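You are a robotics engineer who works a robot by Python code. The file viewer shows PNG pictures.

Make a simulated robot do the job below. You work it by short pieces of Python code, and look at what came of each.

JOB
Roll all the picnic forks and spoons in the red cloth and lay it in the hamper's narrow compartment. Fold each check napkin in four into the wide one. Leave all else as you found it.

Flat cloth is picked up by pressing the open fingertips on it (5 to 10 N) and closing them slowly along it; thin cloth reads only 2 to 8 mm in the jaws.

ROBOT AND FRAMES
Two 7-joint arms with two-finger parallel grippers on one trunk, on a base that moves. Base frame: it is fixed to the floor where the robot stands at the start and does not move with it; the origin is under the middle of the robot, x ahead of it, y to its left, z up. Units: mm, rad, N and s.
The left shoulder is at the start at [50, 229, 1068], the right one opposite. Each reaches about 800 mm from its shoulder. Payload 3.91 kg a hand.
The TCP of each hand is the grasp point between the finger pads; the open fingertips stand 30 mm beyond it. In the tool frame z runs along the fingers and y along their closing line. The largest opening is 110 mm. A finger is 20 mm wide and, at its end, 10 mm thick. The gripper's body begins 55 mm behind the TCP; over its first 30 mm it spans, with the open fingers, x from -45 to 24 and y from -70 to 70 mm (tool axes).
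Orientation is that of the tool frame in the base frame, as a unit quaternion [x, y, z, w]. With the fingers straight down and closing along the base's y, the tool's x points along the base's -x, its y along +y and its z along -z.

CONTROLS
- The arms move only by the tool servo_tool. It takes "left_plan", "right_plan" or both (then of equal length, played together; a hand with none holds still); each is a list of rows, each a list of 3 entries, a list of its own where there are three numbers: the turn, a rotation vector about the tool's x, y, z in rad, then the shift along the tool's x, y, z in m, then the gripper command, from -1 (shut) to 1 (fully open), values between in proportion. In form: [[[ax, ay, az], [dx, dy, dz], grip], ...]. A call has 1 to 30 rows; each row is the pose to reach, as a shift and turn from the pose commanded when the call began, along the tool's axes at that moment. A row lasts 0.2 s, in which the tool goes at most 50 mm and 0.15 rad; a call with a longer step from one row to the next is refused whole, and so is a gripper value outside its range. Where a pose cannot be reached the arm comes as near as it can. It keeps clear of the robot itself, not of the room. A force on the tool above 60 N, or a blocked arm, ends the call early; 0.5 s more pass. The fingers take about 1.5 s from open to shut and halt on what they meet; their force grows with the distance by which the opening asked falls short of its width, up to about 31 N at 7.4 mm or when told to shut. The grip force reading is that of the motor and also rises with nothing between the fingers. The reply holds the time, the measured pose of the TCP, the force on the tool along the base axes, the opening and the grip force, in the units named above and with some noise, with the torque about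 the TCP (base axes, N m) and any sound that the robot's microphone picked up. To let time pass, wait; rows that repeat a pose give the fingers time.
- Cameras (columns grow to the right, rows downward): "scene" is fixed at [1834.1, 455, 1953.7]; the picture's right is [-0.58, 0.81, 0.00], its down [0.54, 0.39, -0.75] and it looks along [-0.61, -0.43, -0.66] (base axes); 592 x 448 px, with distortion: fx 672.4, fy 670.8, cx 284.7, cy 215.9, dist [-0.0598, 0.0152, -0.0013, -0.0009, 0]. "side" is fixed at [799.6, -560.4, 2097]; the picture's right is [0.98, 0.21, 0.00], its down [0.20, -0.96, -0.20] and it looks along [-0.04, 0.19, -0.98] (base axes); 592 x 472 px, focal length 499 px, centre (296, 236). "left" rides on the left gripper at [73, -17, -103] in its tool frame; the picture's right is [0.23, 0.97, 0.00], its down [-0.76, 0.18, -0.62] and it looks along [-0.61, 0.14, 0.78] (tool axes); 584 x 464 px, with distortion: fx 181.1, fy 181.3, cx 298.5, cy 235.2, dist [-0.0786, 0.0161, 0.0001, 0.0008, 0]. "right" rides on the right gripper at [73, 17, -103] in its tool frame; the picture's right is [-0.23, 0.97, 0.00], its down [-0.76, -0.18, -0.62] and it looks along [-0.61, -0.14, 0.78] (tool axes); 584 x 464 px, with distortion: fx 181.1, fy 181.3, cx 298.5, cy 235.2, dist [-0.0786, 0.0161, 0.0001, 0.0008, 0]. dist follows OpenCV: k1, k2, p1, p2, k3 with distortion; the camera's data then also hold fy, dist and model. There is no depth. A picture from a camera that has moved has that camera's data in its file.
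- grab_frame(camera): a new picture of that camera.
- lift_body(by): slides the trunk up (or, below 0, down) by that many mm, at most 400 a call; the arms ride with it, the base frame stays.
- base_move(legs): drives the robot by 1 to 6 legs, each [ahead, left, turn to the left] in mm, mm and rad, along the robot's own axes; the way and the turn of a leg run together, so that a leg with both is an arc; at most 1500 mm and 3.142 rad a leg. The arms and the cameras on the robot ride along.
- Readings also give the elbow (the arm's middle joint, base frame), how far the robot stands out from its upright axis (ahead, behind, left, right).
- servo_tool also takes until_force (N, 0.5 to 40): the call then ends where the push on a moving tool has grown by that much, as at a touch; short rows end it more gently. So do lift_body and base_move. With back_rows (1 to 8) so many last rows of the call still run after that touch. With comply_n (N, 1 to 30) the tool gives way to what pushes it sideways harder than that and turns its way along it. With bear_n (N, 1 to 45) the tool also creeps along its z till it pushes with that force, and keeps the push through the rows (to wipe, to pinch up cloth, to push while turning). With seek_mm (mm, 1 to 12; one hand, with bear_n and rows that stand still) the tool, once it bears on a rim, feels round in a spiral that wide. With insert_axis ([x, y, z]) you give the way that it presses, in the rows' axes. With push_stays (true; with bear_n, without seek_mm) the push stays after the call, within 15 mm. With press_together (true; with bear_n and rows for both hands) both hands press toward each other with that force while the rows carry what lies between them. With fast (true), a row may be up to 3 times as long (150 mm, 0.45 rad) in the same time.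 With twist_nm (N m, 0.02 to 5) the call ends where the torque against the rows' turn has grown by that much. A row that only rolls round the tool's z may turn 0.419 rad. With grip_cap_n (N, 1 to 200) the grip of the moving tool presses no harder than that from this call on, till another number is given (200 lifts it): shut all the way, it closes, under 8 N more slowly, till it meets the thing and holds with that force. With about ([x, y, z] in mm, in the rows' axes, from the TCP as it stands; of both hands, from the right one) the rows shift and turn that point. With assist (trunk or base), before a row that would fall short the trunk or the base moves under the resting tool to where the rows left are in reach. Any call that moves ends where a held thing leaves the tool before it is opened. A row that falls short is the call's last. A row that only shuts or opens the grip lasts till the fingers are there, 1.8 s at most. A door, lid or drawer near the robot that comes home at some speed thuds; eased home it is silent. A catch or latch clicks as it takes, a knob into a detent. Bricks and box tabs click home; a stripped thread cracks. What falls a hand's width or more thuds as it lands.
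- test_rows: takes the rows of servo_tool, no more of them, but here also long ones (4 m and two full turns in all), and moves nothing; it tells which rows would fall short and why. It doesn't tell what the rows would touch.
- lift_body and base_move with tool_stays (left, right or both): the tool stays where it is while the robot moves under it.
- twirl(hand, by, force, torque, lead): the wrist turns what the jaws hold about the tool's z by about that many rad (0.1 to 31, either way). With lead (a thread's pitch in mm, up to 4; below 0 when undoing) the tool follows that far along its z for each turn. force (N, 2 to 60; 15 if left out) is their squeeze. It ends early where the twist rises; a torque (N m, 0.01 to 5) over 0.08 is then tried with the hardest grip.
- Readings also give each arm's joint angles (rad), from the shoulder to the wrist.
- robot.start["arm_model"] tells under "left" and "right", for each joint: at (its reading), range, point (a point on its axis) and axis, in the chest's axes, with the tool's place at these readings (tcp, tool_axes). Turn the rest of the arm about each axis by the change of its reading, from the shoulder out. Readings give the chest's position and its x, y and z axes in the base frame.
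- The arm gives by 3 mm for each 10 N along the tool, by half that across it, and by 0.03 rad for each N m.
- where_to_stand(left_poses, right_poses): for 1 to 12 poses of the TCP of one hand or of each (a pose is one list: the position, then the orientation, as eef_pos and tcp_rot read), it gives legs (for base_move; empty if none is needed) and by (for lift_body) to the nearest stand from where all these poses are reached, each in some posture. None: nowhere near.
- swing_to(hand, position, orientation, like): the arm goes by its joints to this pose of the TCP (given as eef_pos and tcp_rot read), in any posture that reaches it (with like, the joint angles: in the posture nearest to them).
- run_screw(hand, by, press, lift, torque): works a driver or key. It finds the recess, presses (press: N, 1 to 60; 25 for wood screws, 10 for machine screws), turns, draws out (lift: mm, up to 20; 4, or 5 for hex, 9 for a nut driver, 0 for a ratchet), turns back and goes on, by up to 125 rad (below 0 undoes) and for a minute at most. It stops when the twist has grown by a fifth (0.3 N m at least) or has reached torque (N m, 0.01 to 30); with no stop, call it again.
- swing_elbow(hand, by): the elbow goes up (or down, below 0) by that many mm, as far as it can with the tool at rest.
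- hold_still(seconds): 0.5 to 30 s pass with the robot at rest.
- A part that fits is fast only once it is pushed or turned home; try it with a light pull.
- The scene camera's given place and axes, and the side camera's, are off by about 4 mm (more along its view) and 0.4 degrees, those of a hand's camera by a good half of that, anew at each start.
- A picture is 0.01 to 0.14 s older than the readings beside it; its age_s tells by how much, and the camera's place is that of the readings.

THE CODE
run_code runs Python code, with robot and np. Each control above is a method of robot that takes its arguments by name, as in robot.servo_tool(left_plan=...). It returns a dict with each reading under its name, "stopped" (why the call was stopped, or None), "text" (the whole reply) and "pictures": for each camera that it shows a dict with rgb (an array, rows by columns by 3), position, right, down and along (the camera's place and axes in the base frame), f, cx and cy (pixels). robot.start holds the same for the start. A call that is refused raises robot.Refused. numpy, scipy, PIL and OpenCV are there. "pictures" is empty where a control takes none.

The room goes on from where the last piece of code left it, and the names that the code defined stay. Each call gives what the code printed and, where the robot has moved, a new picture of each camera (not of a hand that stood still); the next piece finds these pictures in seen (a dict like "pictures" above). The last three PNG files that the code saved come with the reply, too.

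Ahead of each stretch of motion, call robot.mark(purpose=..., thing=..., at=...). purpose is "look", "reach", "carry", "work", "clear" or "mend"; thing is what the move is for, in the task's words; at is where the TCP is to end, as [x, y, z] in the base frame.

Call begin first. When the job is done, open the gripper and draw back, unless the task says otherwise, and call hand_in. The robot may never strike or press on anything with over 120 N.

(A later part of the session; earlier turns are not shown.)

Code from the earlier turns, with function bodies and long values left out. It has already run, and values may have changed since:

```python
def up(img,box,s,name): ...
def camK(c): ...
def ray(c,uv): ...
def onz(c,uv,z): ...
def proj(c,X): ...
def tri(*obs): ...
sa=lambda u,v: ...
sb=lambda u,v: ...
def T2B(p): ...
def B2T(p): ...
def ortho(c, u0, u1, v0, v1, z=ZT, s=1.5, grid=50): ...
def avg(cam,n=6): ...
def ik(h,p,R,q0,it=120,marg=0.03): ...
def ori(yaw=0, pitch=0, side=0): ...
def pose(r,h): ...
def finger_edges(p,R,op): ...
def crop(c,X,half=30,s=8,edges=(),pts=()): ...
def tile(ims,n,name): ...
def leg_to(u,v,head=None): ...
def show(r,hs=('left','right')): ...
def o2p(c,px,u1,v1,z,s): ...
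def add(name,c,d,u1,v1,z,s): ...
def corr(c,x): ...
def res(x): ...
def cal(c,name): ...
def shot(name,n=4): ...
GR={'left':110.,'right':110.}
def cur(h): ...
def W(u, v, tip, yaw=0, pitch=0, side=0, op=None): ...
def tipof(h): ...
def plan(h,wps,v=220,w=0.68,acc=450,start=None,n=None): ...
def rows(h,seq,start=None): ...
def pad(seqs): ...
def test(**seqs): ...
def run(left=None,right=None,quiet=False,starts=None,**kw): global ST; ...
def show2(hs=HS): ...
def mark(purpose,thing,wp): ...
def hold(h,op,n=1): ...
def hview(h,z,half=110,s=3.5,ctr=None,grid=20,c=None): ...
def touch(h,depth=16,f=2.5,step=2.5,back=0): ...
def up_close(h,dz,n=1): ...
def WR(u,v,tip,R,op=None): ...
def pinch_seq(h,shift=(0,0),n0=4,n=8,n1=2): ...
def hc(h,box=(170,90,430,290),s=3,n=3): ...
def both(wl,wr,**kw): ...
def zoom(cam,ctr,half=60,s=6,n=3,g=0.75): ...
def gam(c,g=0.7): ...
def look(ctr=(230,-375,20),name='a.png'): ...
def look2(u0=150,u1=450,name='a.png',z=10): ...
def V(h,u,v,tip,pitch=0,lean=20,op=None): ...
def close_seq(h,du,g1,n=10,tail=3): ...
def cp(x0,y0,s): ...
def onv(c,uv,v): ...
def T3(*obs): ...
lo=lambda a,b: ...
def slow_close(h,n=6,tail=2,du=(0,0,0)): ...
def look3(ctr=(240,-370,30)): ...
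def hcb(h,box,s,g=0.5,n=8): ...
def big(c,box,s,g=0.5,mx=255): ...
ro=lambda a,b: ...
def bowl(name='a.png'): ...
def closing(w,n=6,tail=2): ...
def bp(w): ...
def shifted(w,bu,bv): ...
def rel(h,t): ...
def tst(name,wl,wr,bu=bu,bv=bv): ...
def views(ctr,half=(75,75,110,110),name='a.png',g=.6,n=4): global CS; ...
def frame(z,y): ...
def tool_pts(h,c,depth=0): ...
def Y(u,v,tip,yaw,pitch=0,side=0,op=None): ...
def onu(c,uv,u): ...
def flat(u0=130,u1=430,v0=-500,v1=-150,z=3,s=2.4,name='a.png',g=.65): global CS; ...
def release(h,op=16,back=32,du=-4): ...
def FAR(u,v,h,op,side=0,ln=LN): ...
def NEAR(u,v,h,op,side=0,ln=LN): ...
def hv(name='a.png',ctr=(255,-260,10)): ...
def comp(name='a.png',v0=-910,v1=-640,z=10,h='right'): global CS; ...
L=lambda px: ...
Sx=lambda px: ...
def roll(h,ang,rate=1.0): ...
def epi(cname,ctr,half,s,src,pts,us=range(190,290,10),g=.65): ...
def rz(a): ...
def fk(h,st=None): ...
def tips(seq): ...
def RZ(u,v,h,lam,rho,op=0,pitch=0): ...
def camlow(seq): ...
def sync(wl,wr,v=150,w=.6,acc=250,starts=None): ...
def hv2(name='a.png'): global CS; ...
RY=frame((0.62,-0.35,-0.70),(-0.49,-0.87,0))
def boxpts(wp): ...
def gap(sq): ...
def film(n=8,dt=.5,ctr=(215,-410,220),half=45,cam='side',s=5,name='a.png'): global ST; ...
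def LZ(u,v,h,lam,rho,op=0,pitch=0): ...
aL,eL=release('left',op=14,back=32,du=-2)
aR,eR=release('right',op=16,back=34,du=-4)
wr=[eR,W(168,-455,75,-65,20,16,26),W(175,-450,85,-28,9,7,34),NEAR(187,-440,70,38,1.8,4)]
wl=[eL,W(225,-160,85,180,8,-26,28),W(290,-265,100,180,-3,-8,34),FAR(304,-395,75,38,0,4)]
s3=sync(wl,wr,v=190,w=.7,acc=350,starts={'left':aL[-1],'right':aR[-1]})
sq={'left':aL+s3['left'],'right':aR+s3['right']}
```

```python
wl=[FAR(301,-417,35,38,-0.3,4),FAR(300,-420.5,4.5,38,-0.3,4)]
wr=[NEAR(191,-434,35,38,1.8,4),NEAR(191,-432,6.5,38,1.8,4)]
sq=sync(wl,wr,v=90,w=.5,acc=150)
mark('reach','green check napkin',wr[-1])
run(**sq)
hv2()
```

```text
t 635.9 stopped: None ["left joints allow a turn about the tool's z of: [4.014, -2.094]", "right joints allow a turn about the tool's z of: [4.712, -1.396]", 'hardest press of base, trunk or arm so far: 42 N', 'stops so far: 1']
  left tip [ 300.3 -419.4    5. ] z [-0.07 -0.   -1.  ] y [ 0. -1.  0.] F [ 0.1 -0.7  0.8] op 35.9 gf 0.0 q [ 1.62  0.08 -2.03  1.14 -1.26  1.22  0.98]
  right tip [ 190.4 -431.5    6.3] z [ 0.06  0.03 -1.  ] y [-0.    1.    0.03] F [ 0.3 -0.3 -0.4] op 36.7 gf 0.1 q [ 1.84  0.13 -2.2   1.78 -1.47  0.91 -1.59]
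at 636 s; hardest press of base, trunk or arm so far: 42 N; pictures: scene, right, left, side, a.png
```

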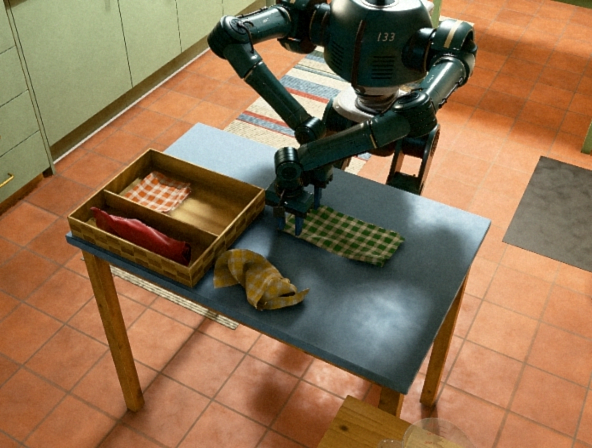

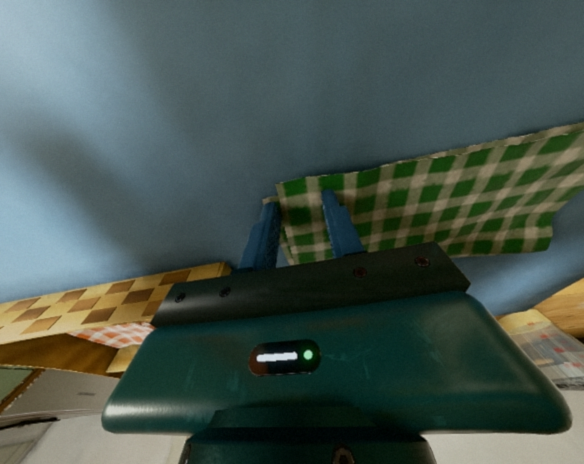

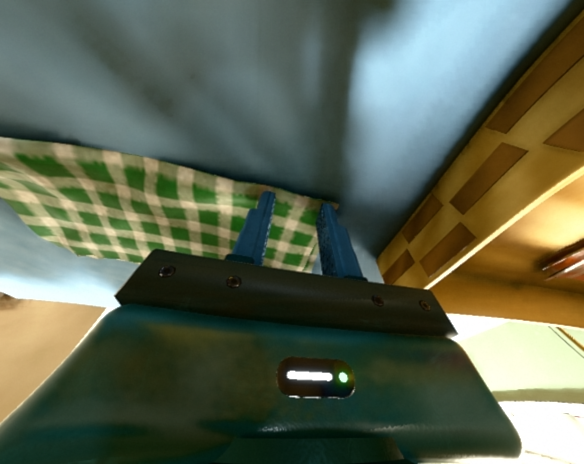

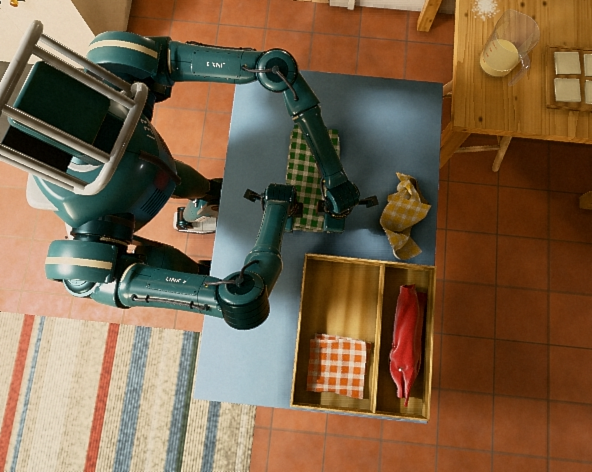

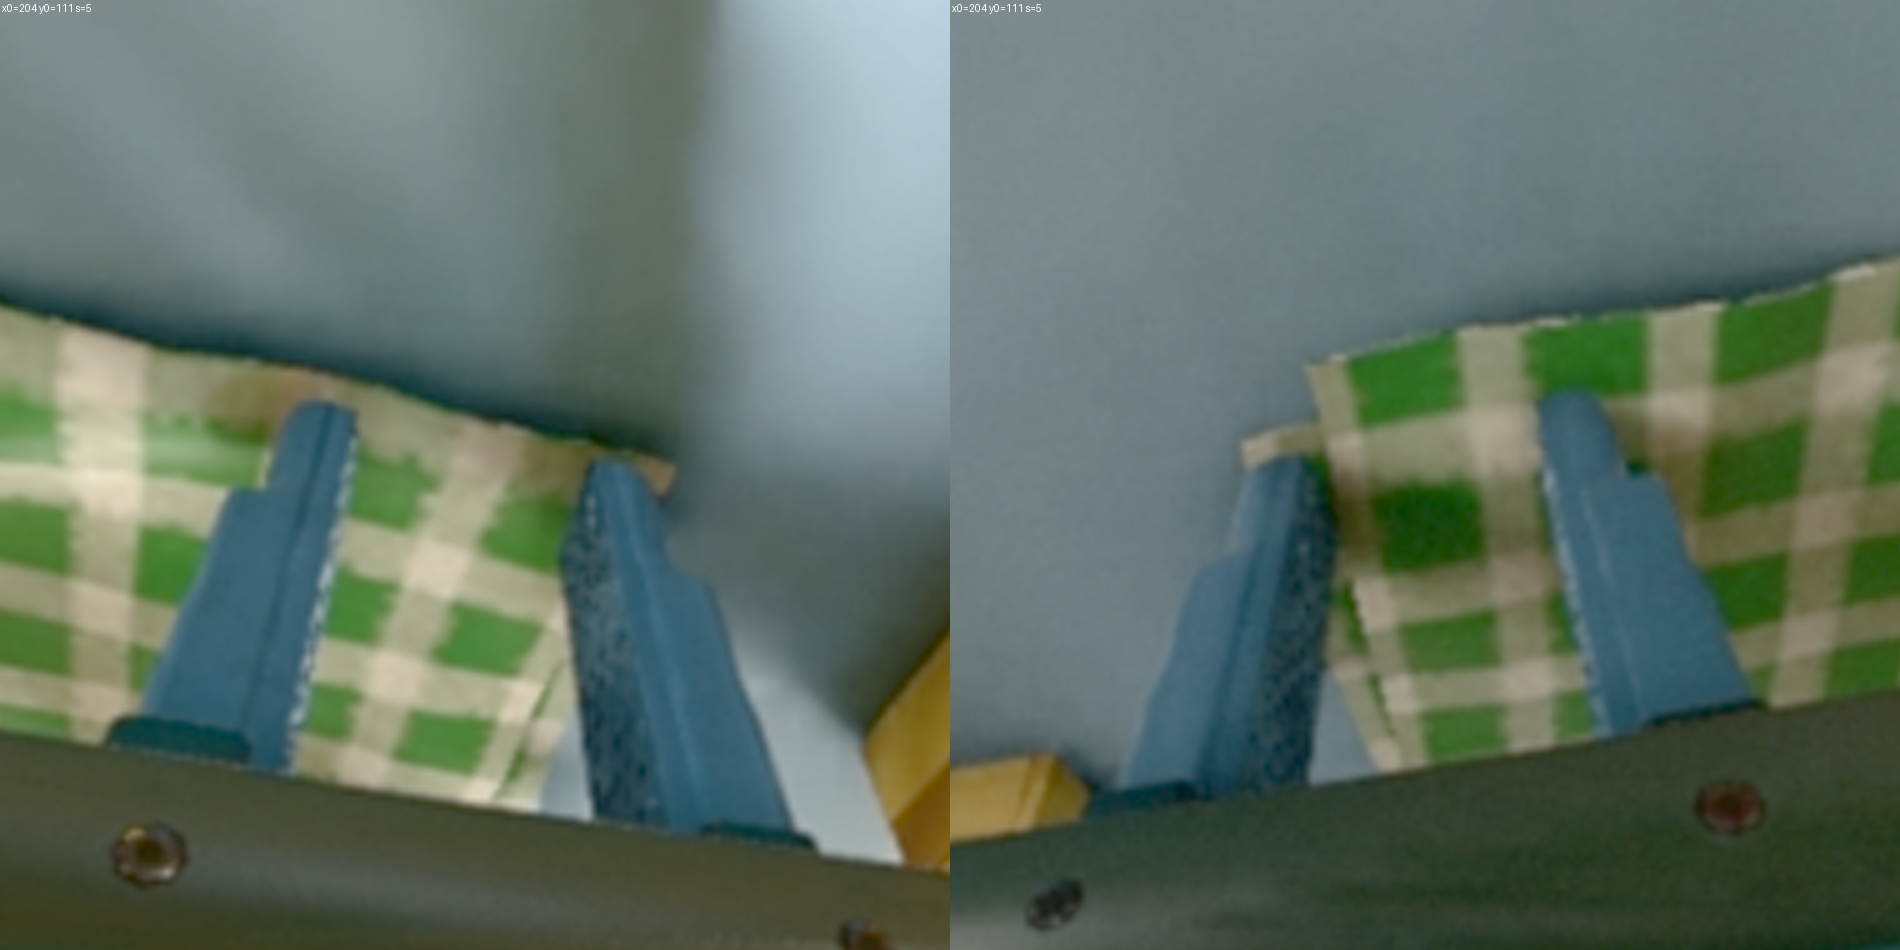

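```python
sl=pinch_seq('left',(0,13),n0=4);sr=pinch_seq('right',(0,16),n0=4)
sr=[(p+[0,-1.5,0],R,g) for p,R,g in sr]
mark('reach','green check napkin',sr[-1])
run(left=sl,right=sr,bear_n=8)
hv2()
```

```text
t 638.9 stopped: None ["left joints allow a turn about the tool's z of: [4.014, -2.094]", "right joints allow a turn about the tool's z of: [4.712, -1.396]", 'hardest press of base, trunk or arm so far: 42 N', 'stops so far: 1']
  left tip [ 300.2 -408.9   -0.7] z [-0.06 -0.01 -1.  ] y [ 0.   -1.    0.01] F [-0.1 -2.4  7.9] op 3.6 gf 3.6 q [ 1.61  0.11 -2.04  1.16 -1.27  1.2   0.97]
  right tip [ 191.4 -418.1    1.9] z [ 0.07  0.03 -1.  ] y [0.   1.   0.03] F [ 0.4 -2.4  7.4] op 4.2 gf 6.7 q [ 1.82  0.09 -2.19  1.74 -1.47  0.92 -1.58]
at 639 s; hardest press of base, trunk or arm so far: 42 N; pictures: scene, right, left, side, a.png
```

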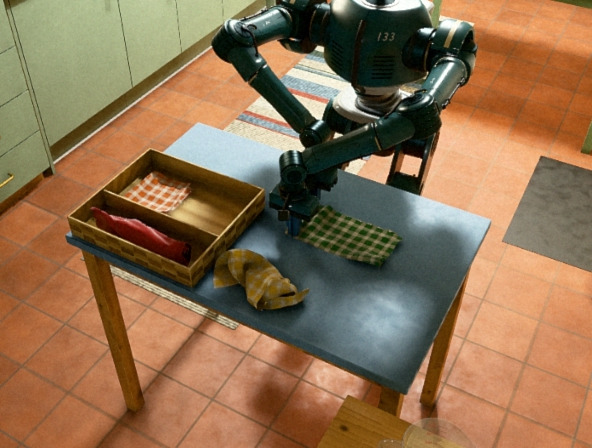

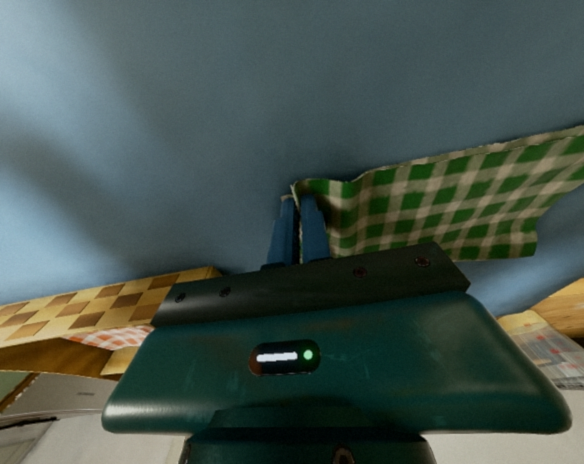

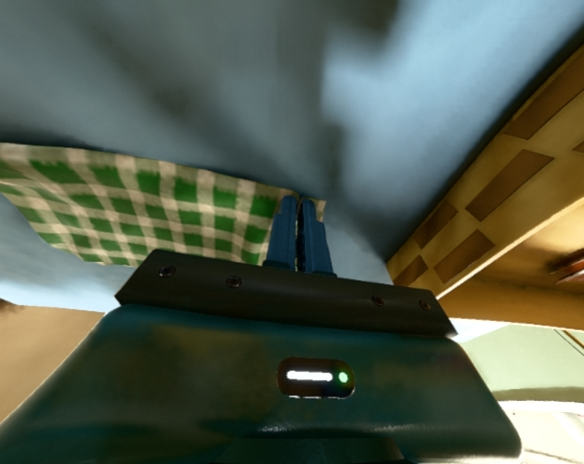

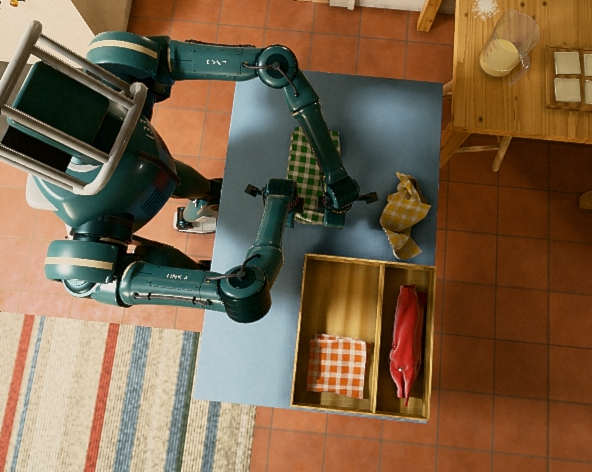

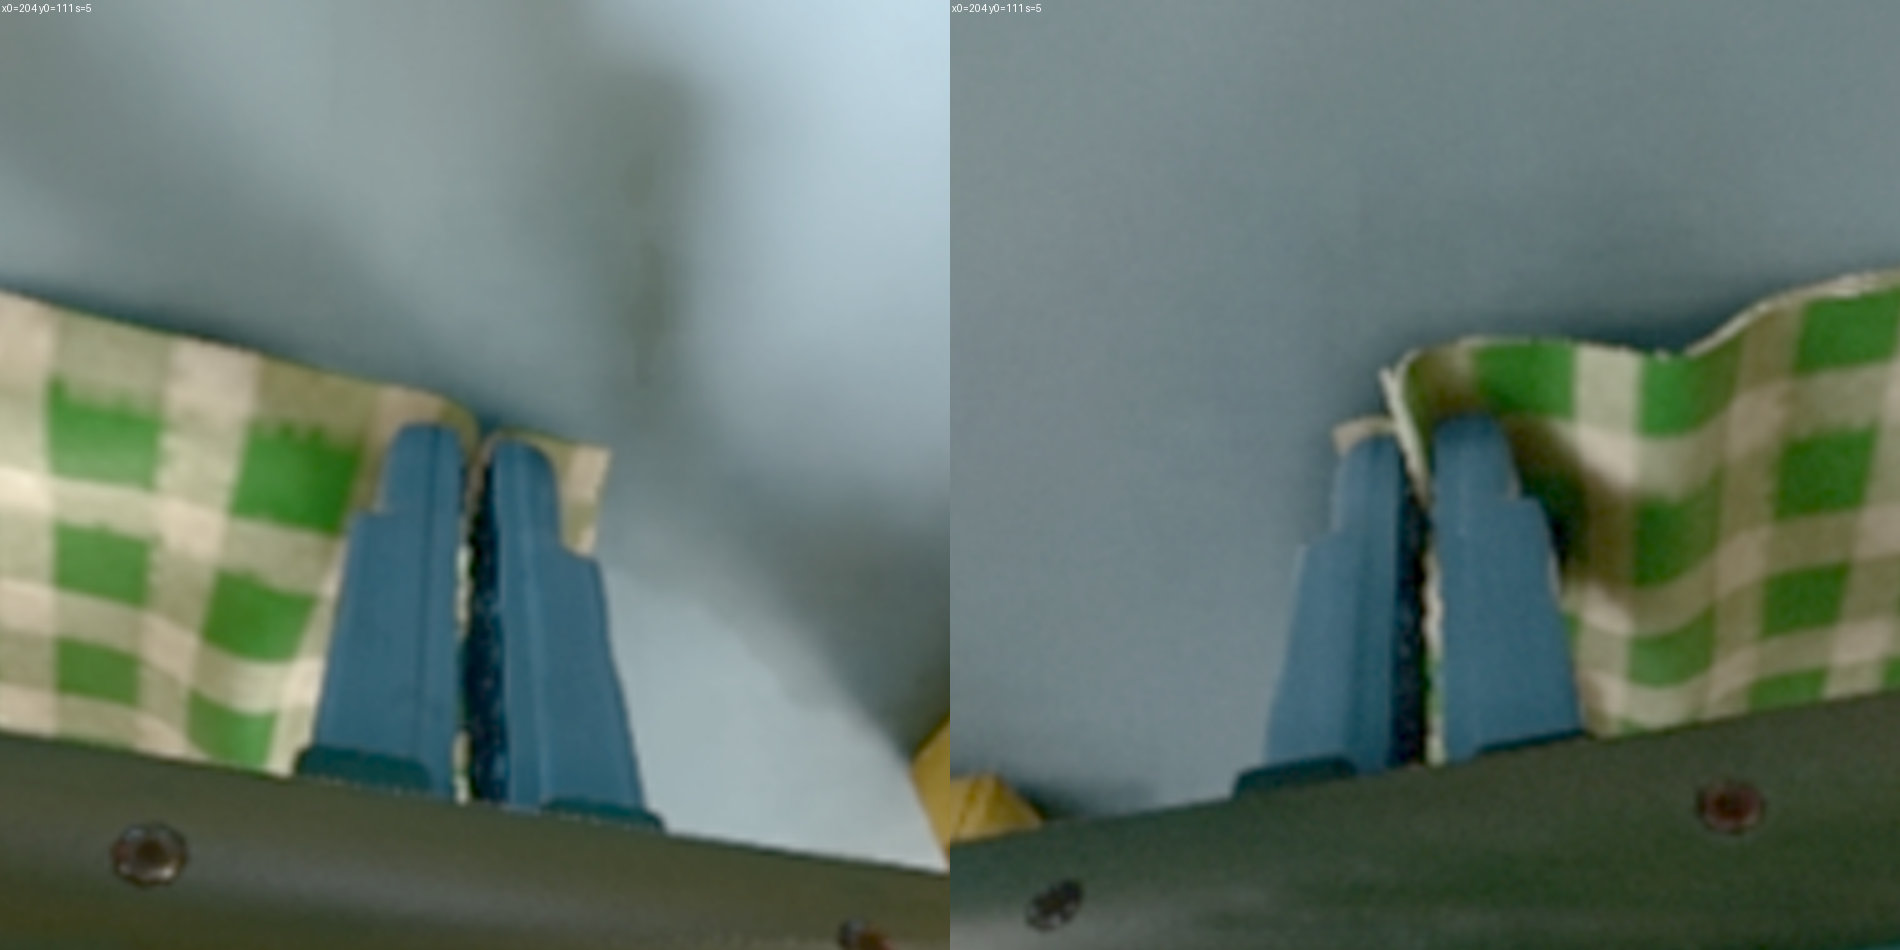

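```python
arc=[(-412,30,0),(-387,64,.15),(-333,88,.45),(-272,68,.8),(-226,18,1)]
wl=[FAR(300-2*f,v+10+9*f,h-3,0,0,4) for v,h,f in arc]
wr=[NEAR(191-1*f,v,h,0,1.8+(6-1.8)*f,4) for v,h,f in arc]
sq=sync(wl,wr,v=110,w=.5,acc=180);test(**sq);print(min(gap(sq)))
mark('work','green check napkin',wr[-1])
run(**sq,grip_cap_n=22)
flat(110,410,-420,-100)
```

```text
15 rows: every row is in reach
30
t 642.4 stopped: None ["left joints allow a turn about the tool's z of: [3.665, -2.269]", "right joints allow a turn about the tool's z of: [4.712, -1.222]", 'hardest press of base, trunk or arm so far: 42 N', 'stops so far: 1']
  left tip [ 298.  -205.    11.2] z [-0.08  0.01 -1.  ] y [-0.   -1.   -0.01] F [-0.3 -0.9  0.6] op 2.6 gf 19.3 q [ 1.71  0.61 -2.12  1.43 -1.33  1.19  0.73]
  right tip [ 189.6 -224.9   14.5] z [ 0.06  0.11 -0.99] y [0.   0.99 0.11] F [ 0.4 -0.3  0. ] op 3.1 gf 19.6 q [ 1.6  -0.37 -1.95  1.12 -1.42  1.12 -1.66]
at 642 s; hardest press of base, trunk or arm so far: 42 N; pictures: scene, right, left, side, a.png
```

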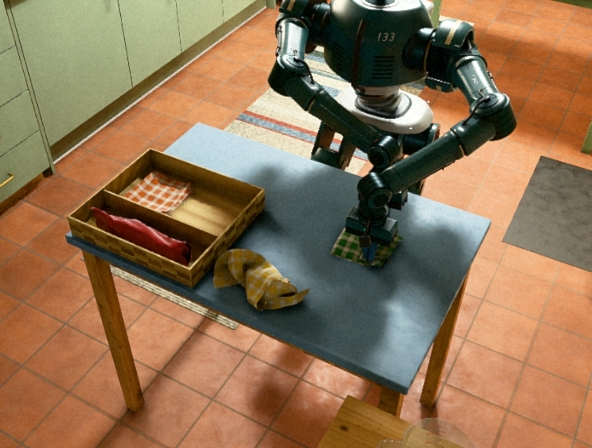

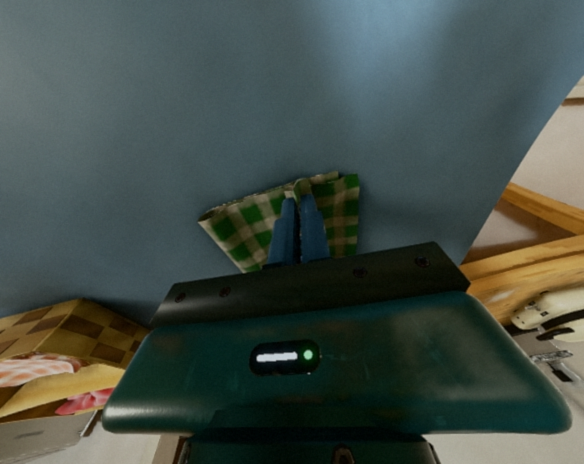

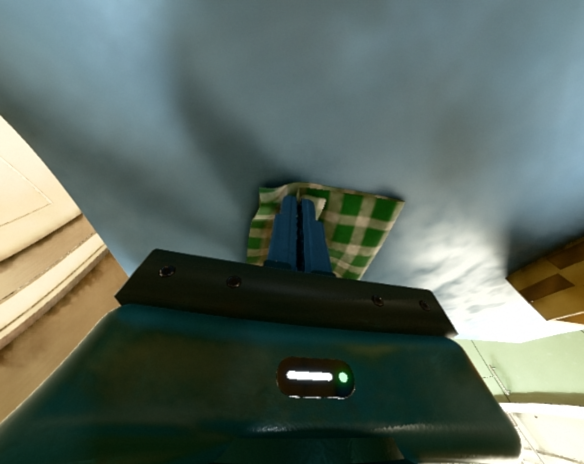

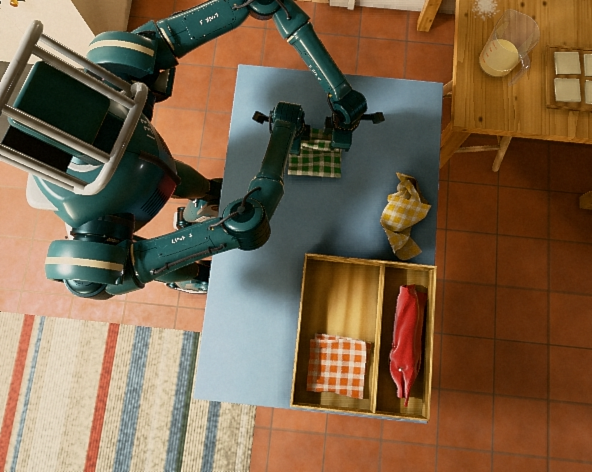

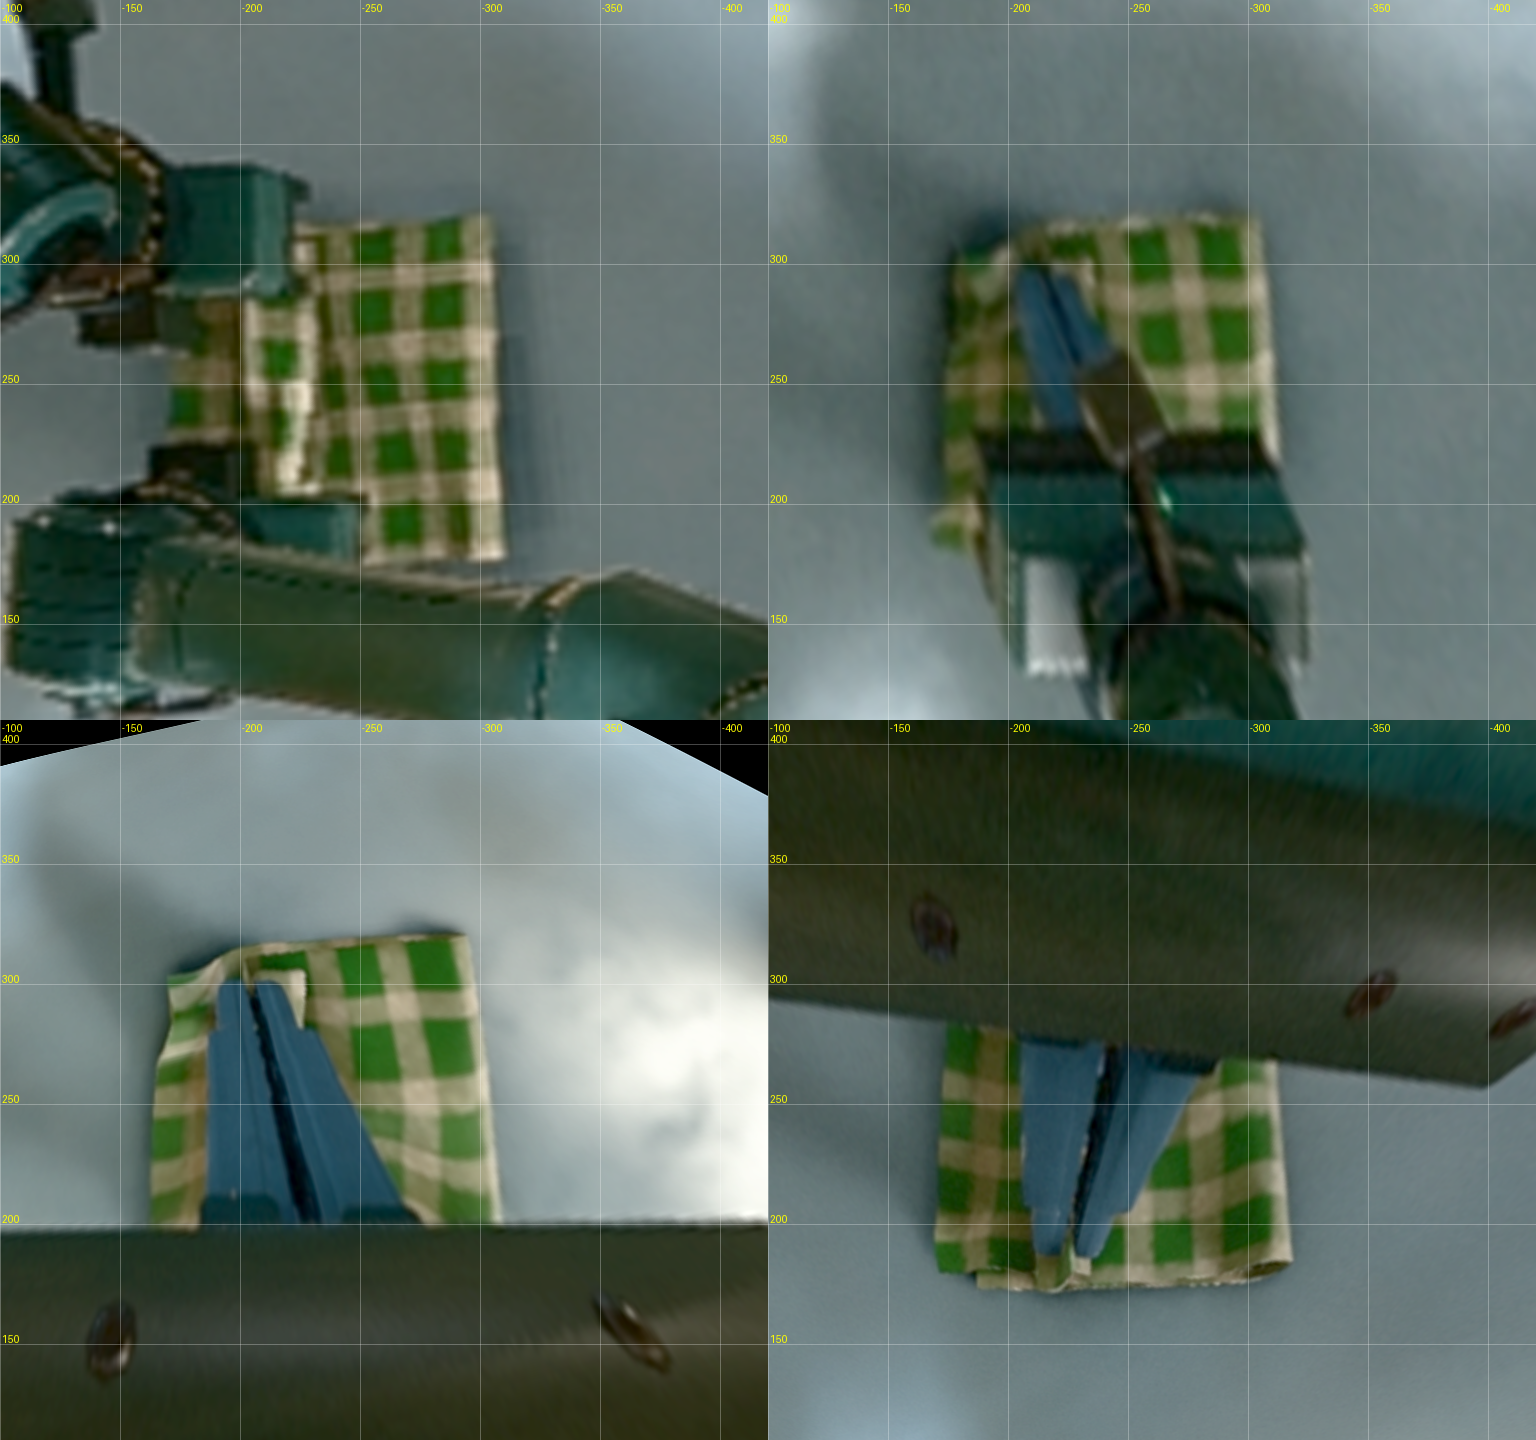

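```python
import inspect
show2()
flat(100,600,-560,-100,z=6,s=1.8,name='a.png')
hv2('b.png')
print(GR)
for h in ('left','right'): print(h, cur(h))
print(W(247,-300,8,0,0,13,26))
```

```text
t 642.4 stopped: None ["left joints allow a turn about the tool's z of: [3.665, -2.269]", "right joints allow a turn about the tool's z of: [4.712, -1.222]", 'hardest press of base, trunk or arm so far: 42 N', 'stops so far: 1']
  left tip [ 298.  -205.    11.2] z [-0.08  0.01 -1.  ] y [-0.   -1.   -0.01] F [-0.3 -0.9  0.6] op 2.6 gf 19.3 q [ 1.71  0.61 -2.12  1.43 -1.33  1.19  0.73]
  right tip [ 189.6 -224.9   14.5] z [ 0.06  0.11 -0.99] y [0.   0.99 0.11] F [ 0.4 -0.3  0. ] op 3.1 gf 19.6 q [ 1.6  -0.37 -1.95  1.12 -1.42  1.12 -1.66]
{'left': 0.0, 'right': 0.0}
left (array([ 300.28, -205.21,  843.6 ]), array([[ 1.  , -0.  , -0.08],
       [ 0.  , -1.  ,  0.01],
       [-0.08, -0.01, -1.  ]]))
right (array([ 187.69, -228.09,  846.8 ]), array([[-1.  ,  0.  ,  0.06],
       [ 0.01,  0.99,  0.11],
       [-0.06,  0.11, -0.99]]))
(array([ 247.  , -306.75,  839.73]), array([[-1.  ,  0.  ,  0.  ],
       [ 0.  ,  0.97,  0.22],
       [ 0.  ,  0.22, -0.97]]), 26)
at 642 s; hardest press of base, trunk or arm so far: 42 N; pictures: a.png, b.png
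```

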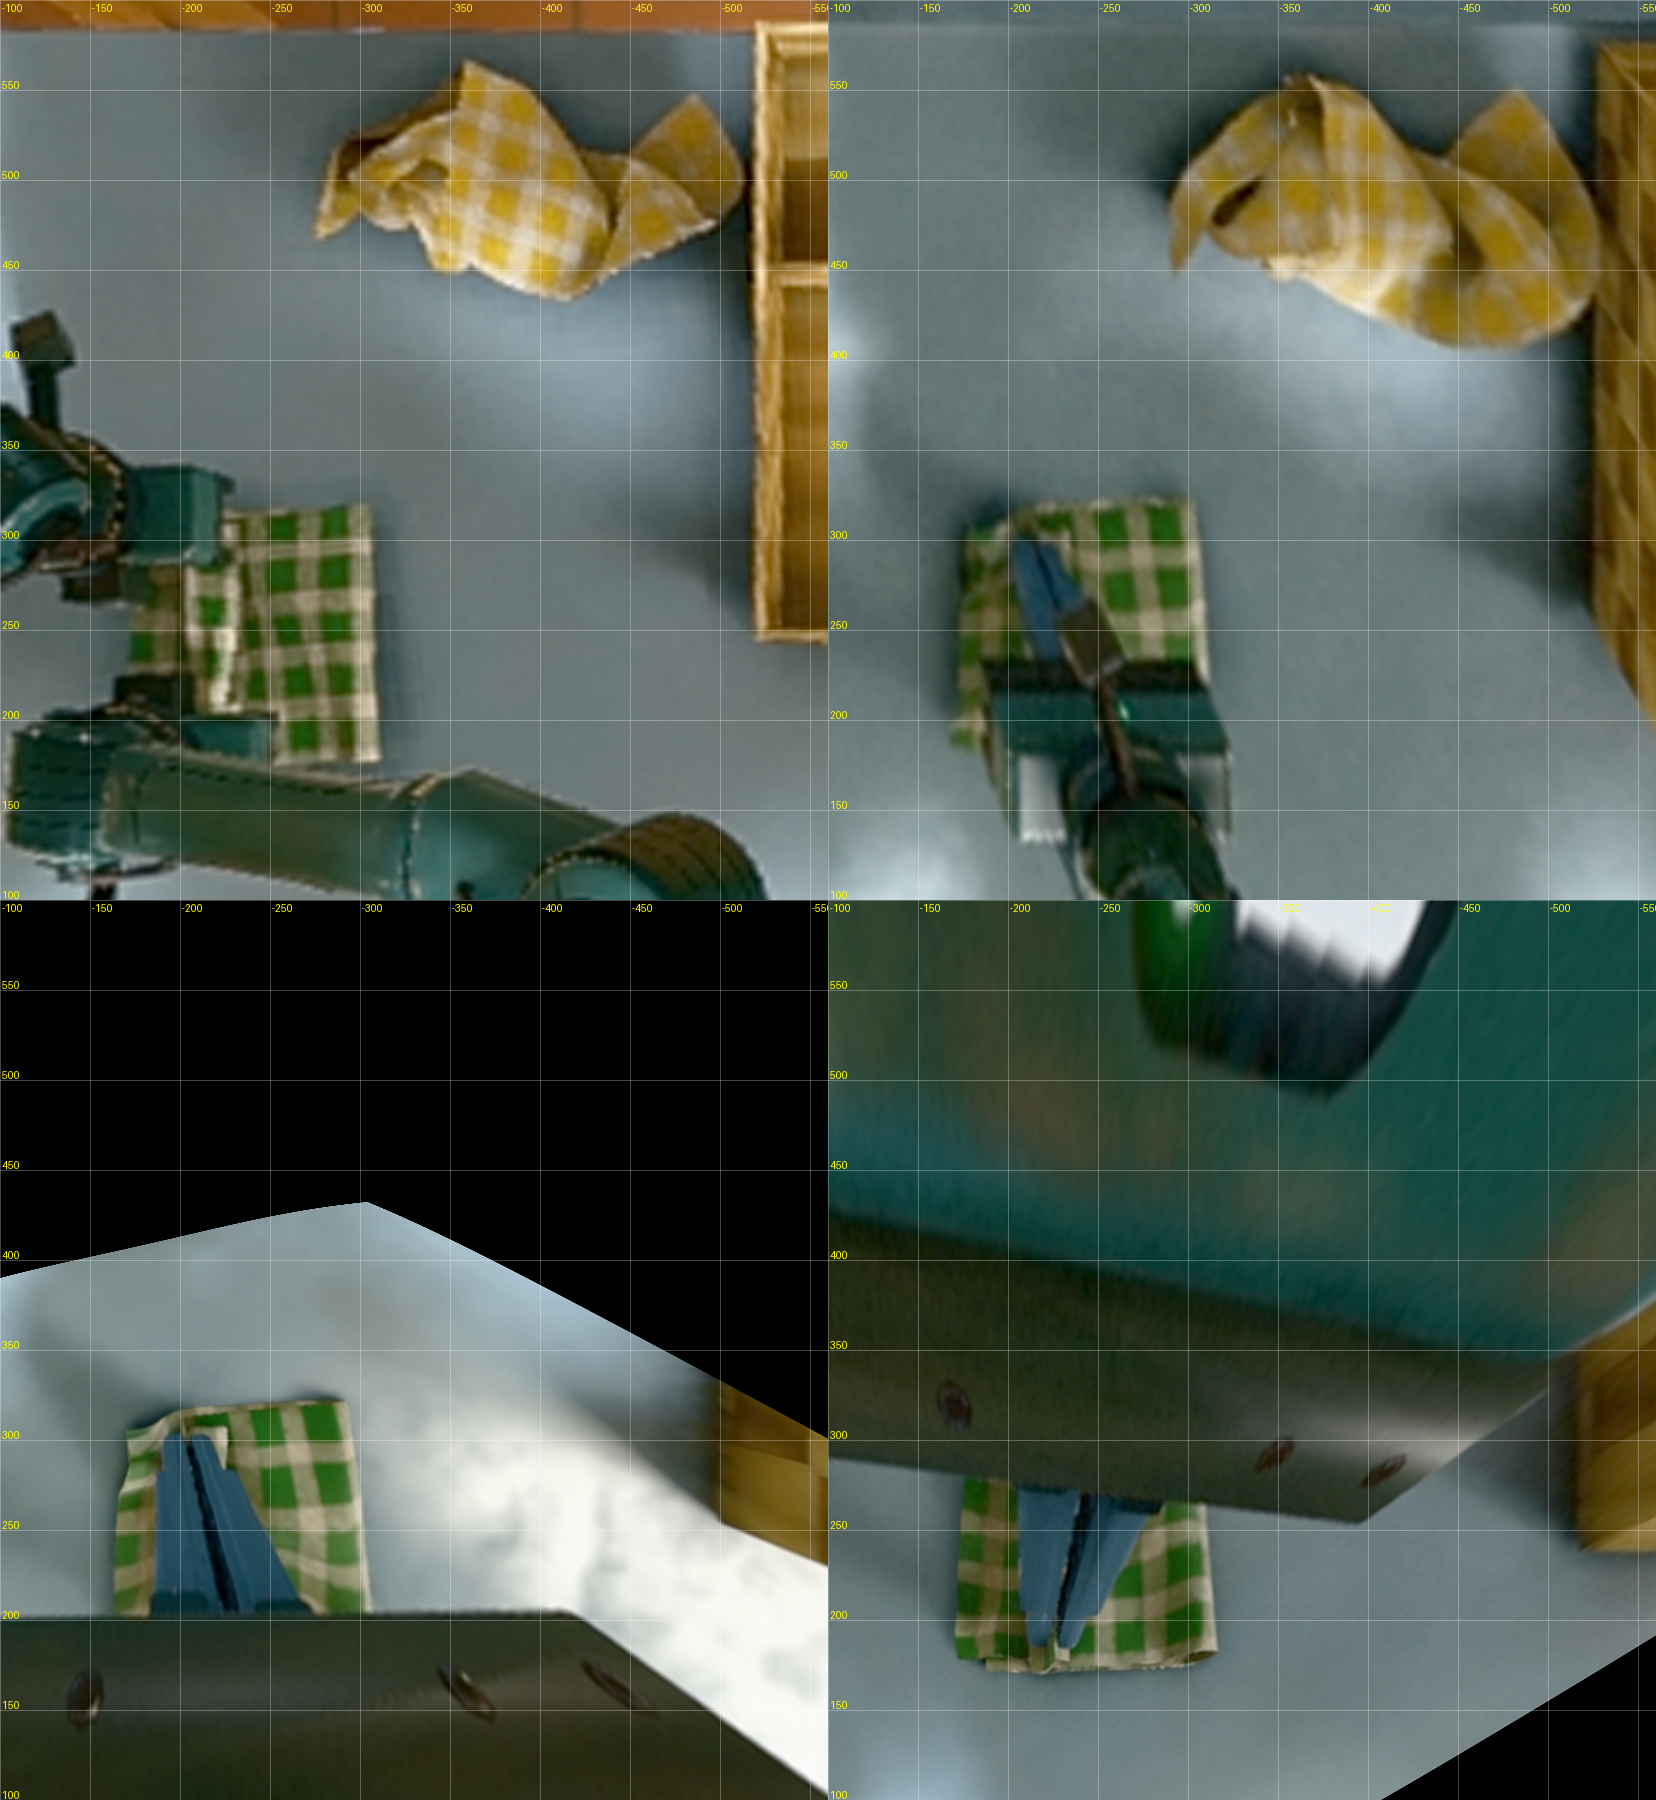

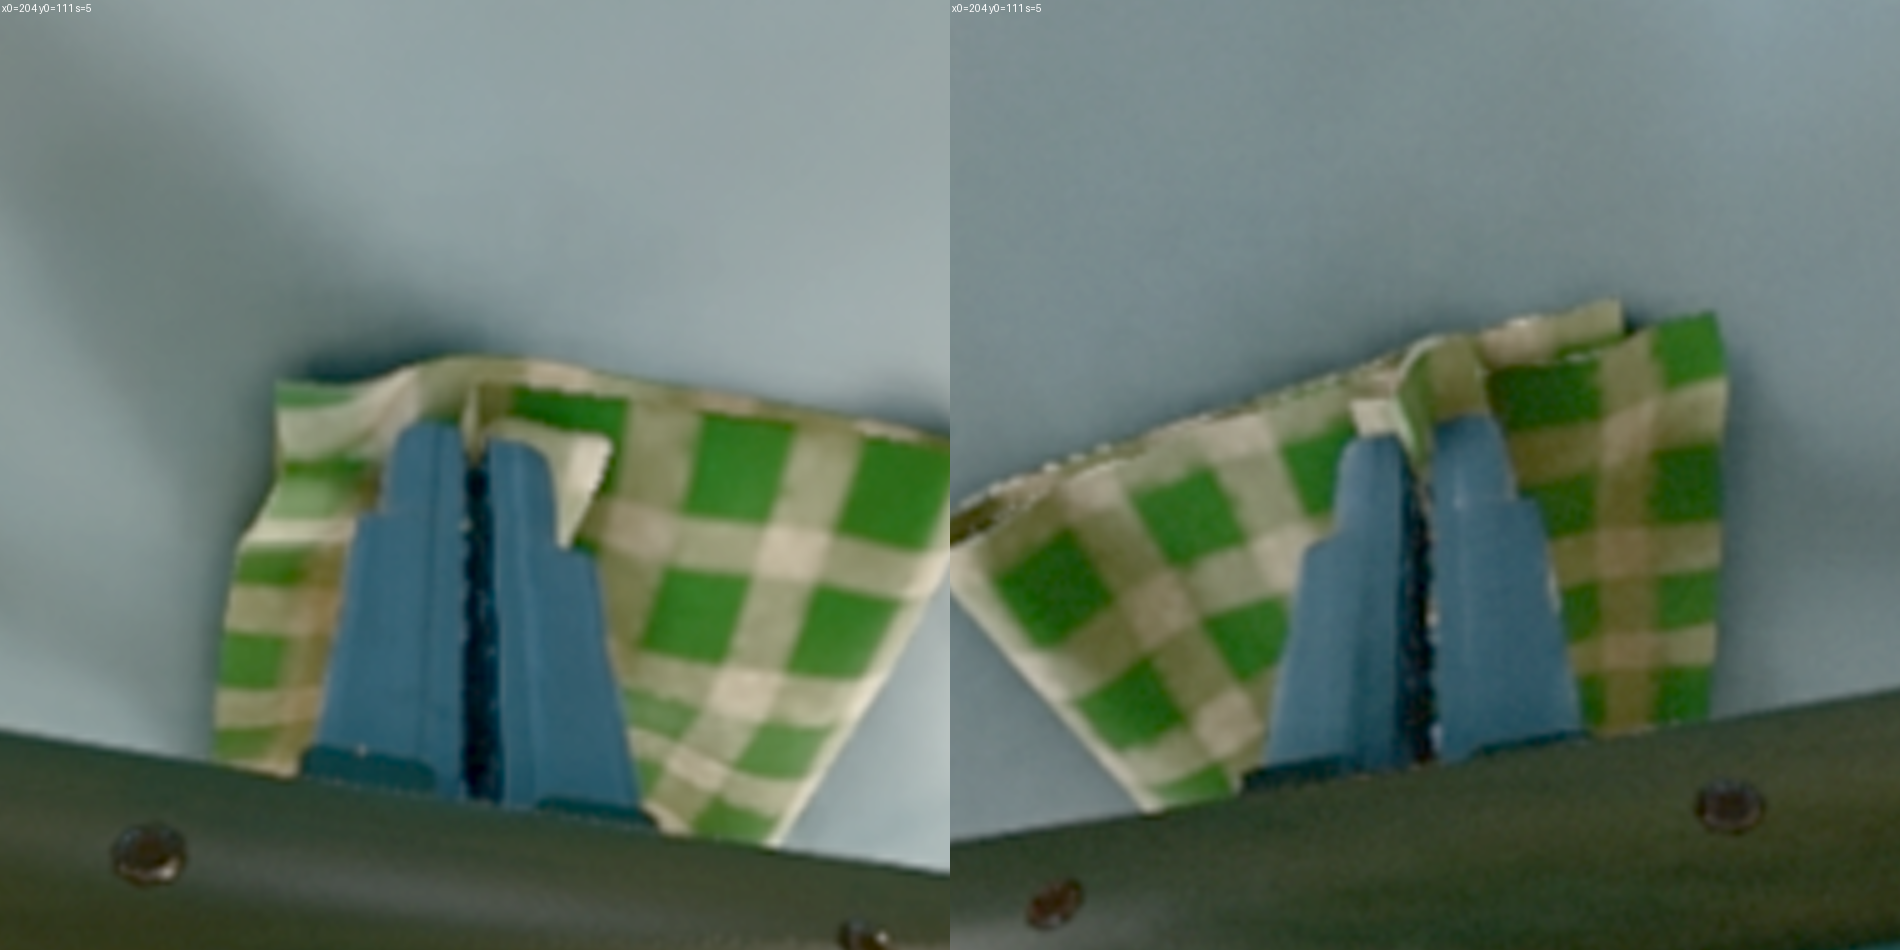

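```python
import dis
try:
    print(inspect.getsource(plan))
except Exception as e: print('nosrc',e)
l1=[FAR(298,-205+17*k,11,2.6+37.4*k,0,4) for k in (0.15,0.35,0.55,0.75,0.92,1.0,1.0)]
r1=[NEAR(190,-225+17*k,14.5+1.5*k,3+37*k,6+6*k,4) for k in (0.15,0.35,0.55,0.75,0.92,1.0,1.0)]
print(type(l1[0]), len(l1[0]))
wl=[FAR(298,-188,60,40,0,4), W(345,-140,110,172,10,-8,36), WR(400,-165,105,RY,30)]
wr=[NEAR(190,-210,58,40,12,4), W(186,-262,82,4,5,13,36), W(235,-292,55,2,0,13,35)]
sl,sr=sync(wl,wr,v=170,w=0.65,acc=350,starts=(l1[-1],r1[-1])) if False else (None,None)
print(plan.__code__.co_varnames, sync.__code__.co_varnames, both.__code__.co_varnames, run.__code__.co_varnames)
dis.dis(sync)
```

```text
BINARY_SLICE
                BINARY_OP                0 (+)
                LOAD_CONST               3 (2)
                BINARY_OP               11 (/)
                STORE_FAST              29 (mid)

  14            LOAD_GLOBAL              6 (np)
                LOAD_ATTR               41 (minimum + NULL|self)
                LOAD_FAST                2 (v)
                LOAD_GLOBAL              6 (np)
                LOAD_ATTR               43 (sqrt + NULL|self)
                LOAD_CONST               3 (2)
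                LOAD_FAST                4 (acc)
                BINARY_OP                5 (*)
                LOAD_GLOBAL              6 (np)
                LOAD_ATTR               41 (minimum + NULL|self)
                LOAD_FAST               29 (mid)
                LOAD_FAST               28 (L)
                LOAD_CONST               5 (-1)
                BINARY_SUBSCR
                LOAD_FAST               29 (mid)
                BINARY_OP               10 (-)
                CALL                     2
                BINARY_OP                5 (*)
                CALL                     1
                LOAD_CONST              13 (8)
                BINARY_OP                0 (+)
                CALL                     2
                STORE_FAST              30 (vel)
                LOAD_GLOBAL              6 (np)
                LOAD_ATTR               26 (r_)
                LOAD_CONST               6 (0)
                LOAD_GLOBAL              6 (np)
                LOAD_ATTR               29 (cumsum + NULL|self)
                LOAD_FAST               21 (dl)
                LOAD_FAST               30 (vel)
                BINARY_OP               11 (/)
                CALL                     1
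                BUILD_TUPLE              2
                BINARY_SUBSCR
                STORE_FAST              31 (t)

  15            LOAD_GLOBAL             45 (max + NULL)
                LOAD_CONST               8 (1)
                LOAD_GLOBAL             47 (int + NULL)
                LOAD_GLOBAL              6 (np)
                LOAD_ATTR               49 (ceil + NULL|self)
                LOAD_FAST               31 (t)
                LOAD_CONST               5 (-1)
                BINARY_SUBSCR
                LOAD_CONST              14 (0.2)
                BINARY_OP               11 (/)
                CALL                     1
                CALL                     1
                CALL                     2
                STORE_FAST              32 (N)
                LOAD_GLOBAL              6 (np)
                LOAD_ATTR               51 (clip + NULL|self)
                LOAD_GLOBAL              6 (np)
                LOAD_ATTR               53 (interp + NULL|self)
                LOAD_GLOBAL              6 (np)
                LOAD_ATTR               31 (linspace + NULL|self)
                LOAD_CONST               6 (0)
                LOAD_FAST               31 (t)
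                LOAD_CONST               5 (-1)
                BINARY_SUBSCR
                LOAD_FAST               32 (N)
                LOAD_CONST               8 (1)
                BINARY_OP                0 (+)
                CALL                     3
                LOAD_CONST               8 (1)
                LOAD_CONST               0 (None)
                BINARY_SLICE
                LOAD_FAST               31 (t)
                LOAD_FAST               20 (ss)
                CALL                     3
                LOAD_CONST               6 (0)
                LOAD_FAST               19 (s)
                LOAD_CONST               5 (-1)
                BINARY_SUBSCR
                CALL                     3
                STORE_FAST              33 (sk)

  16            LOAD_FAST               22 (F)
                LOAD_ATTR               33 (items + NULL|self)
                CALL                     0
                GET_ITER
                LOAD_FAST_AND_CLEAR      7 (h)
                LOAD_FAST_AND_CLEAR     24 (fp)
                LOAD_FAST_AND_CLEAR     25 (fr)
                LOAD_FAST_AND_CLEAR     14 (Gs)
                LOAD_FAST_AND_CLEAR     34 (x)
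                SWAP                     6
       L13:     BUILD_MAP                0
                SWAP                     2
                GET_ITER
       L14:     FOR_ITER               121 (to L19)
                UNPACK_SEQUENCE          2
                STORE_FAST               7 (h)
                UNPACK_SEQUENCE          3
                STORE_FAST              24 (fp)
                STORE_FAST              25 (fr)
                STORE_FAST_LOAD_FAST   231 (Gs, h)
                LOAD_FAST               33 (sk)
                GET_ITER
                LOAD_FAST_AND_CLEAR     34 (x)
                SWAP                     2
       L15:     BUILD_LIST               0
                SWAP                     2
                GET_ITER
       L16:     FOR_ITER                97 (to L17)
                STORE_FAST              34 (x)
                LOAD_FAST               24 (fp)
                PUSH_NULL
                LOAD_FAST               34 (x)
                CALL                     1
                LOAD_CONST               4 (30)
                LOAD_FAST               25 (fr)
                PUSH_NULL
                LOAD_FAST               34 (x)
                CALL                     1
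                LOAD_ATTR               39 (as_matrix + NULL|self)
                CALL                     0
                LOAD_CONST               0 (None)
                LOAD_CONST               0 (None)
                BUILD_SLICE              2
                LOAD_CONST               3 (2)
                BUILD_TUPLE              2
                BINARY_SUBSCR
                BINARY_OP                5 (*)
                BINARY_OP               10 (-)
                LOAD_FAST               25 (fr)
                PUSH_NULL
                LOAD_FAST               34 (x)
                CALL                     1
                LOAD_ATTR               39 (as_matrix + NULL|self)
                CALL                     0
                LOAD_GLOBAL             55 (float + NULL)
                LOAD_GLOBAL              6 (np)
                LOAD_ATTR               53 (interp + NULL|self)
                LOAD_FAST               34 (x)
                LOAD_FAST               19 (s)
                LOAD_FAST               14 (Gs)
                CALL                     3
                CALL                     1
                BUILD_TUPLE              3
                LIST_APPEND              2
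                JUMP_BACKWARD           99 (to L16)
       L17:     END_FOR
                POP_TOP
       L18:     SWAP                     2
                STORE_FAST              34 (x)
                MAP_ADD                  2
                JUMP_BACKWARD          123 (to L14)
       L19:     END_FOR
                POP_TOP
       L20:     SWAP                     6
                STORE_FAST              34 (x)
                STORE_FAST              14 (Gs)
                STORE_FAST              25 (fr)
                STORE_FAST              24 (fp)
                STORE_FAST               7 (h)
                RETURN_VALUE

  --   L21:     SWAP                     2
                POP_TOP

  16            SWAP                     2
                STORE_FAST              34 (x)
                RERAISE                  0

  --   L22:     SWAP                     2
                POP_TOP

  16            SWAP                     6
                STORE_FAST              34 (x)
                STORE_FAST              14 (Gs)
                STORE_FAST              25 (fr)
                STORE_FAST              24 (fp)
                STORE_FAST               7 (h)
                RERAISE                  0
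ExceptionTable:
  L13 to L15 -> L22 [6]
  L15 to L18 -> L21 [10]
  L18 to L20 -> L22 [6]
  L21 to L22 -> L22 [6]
at 642 s; hardest press of base, trunk or arm so far: 42 N; pictures: none, as the robot has not moved
```

```python
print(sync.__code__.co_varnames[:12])
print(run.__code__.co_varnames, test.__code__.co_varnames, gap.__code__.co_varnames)
sq=sync(wl,wr,v=170,w=0.65,acc=350,starts={'left':l1[-1],'right':r1[-1]})
print(type(sq), sq.keys() if hasattr(sq,'keys') else len(sq))
full={'left':l1+sq['left'],'right':r1+sq['right']}
print(len(full['left']))
print(gap(full))
print(test(**full))
print(tips(full['left'])); print(tips(full['right']))
```

```text
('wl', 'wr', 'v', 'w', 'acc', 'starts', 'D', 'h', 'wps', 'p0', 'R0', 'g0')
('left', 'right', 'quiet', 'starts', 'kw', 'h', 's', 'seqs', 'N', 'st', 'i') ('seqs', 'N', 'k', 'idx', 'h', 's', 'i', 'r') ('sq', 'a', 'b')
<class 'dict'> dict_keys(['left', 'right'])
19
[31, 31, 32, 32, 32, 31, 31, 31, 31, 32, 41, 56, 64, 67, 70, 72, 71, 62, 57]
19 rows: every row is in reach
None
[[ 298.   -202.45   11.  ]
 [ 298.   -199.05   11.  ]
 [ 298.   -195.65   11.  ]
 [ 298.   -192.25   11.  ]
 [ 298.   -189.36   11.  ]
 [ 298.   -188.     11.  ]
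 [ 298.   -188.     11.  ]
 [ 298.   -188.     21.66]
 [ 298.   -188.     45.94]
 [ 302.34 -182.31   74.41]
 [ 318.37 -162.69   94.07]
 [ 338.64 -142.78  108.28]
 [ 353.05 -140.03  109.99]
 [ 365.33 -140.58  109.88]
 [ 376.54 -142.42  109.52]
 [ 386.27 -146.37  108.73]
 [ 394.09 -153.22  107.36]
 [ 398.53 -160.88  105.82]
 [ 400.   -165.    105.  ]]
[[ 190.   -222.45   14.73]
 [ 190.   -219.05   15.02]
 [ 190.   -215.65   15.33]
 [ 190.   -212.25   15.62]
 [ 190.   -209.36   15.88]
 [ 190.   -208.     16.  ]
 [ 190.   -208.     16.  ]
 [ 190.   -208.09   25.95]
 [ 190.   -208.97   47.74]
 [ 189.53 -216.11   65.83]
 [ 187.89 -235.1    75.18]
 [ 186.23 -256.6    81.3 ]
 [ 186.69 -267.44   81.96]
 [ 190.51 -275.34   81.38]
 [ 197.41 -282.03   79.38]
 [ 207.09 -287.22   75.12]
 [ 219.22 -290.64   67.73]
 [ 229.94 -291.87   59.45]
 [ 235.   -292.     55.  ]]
at 642 s; hardest press of base, trunk or arm so far: 42 N; pictures: scene, side
```

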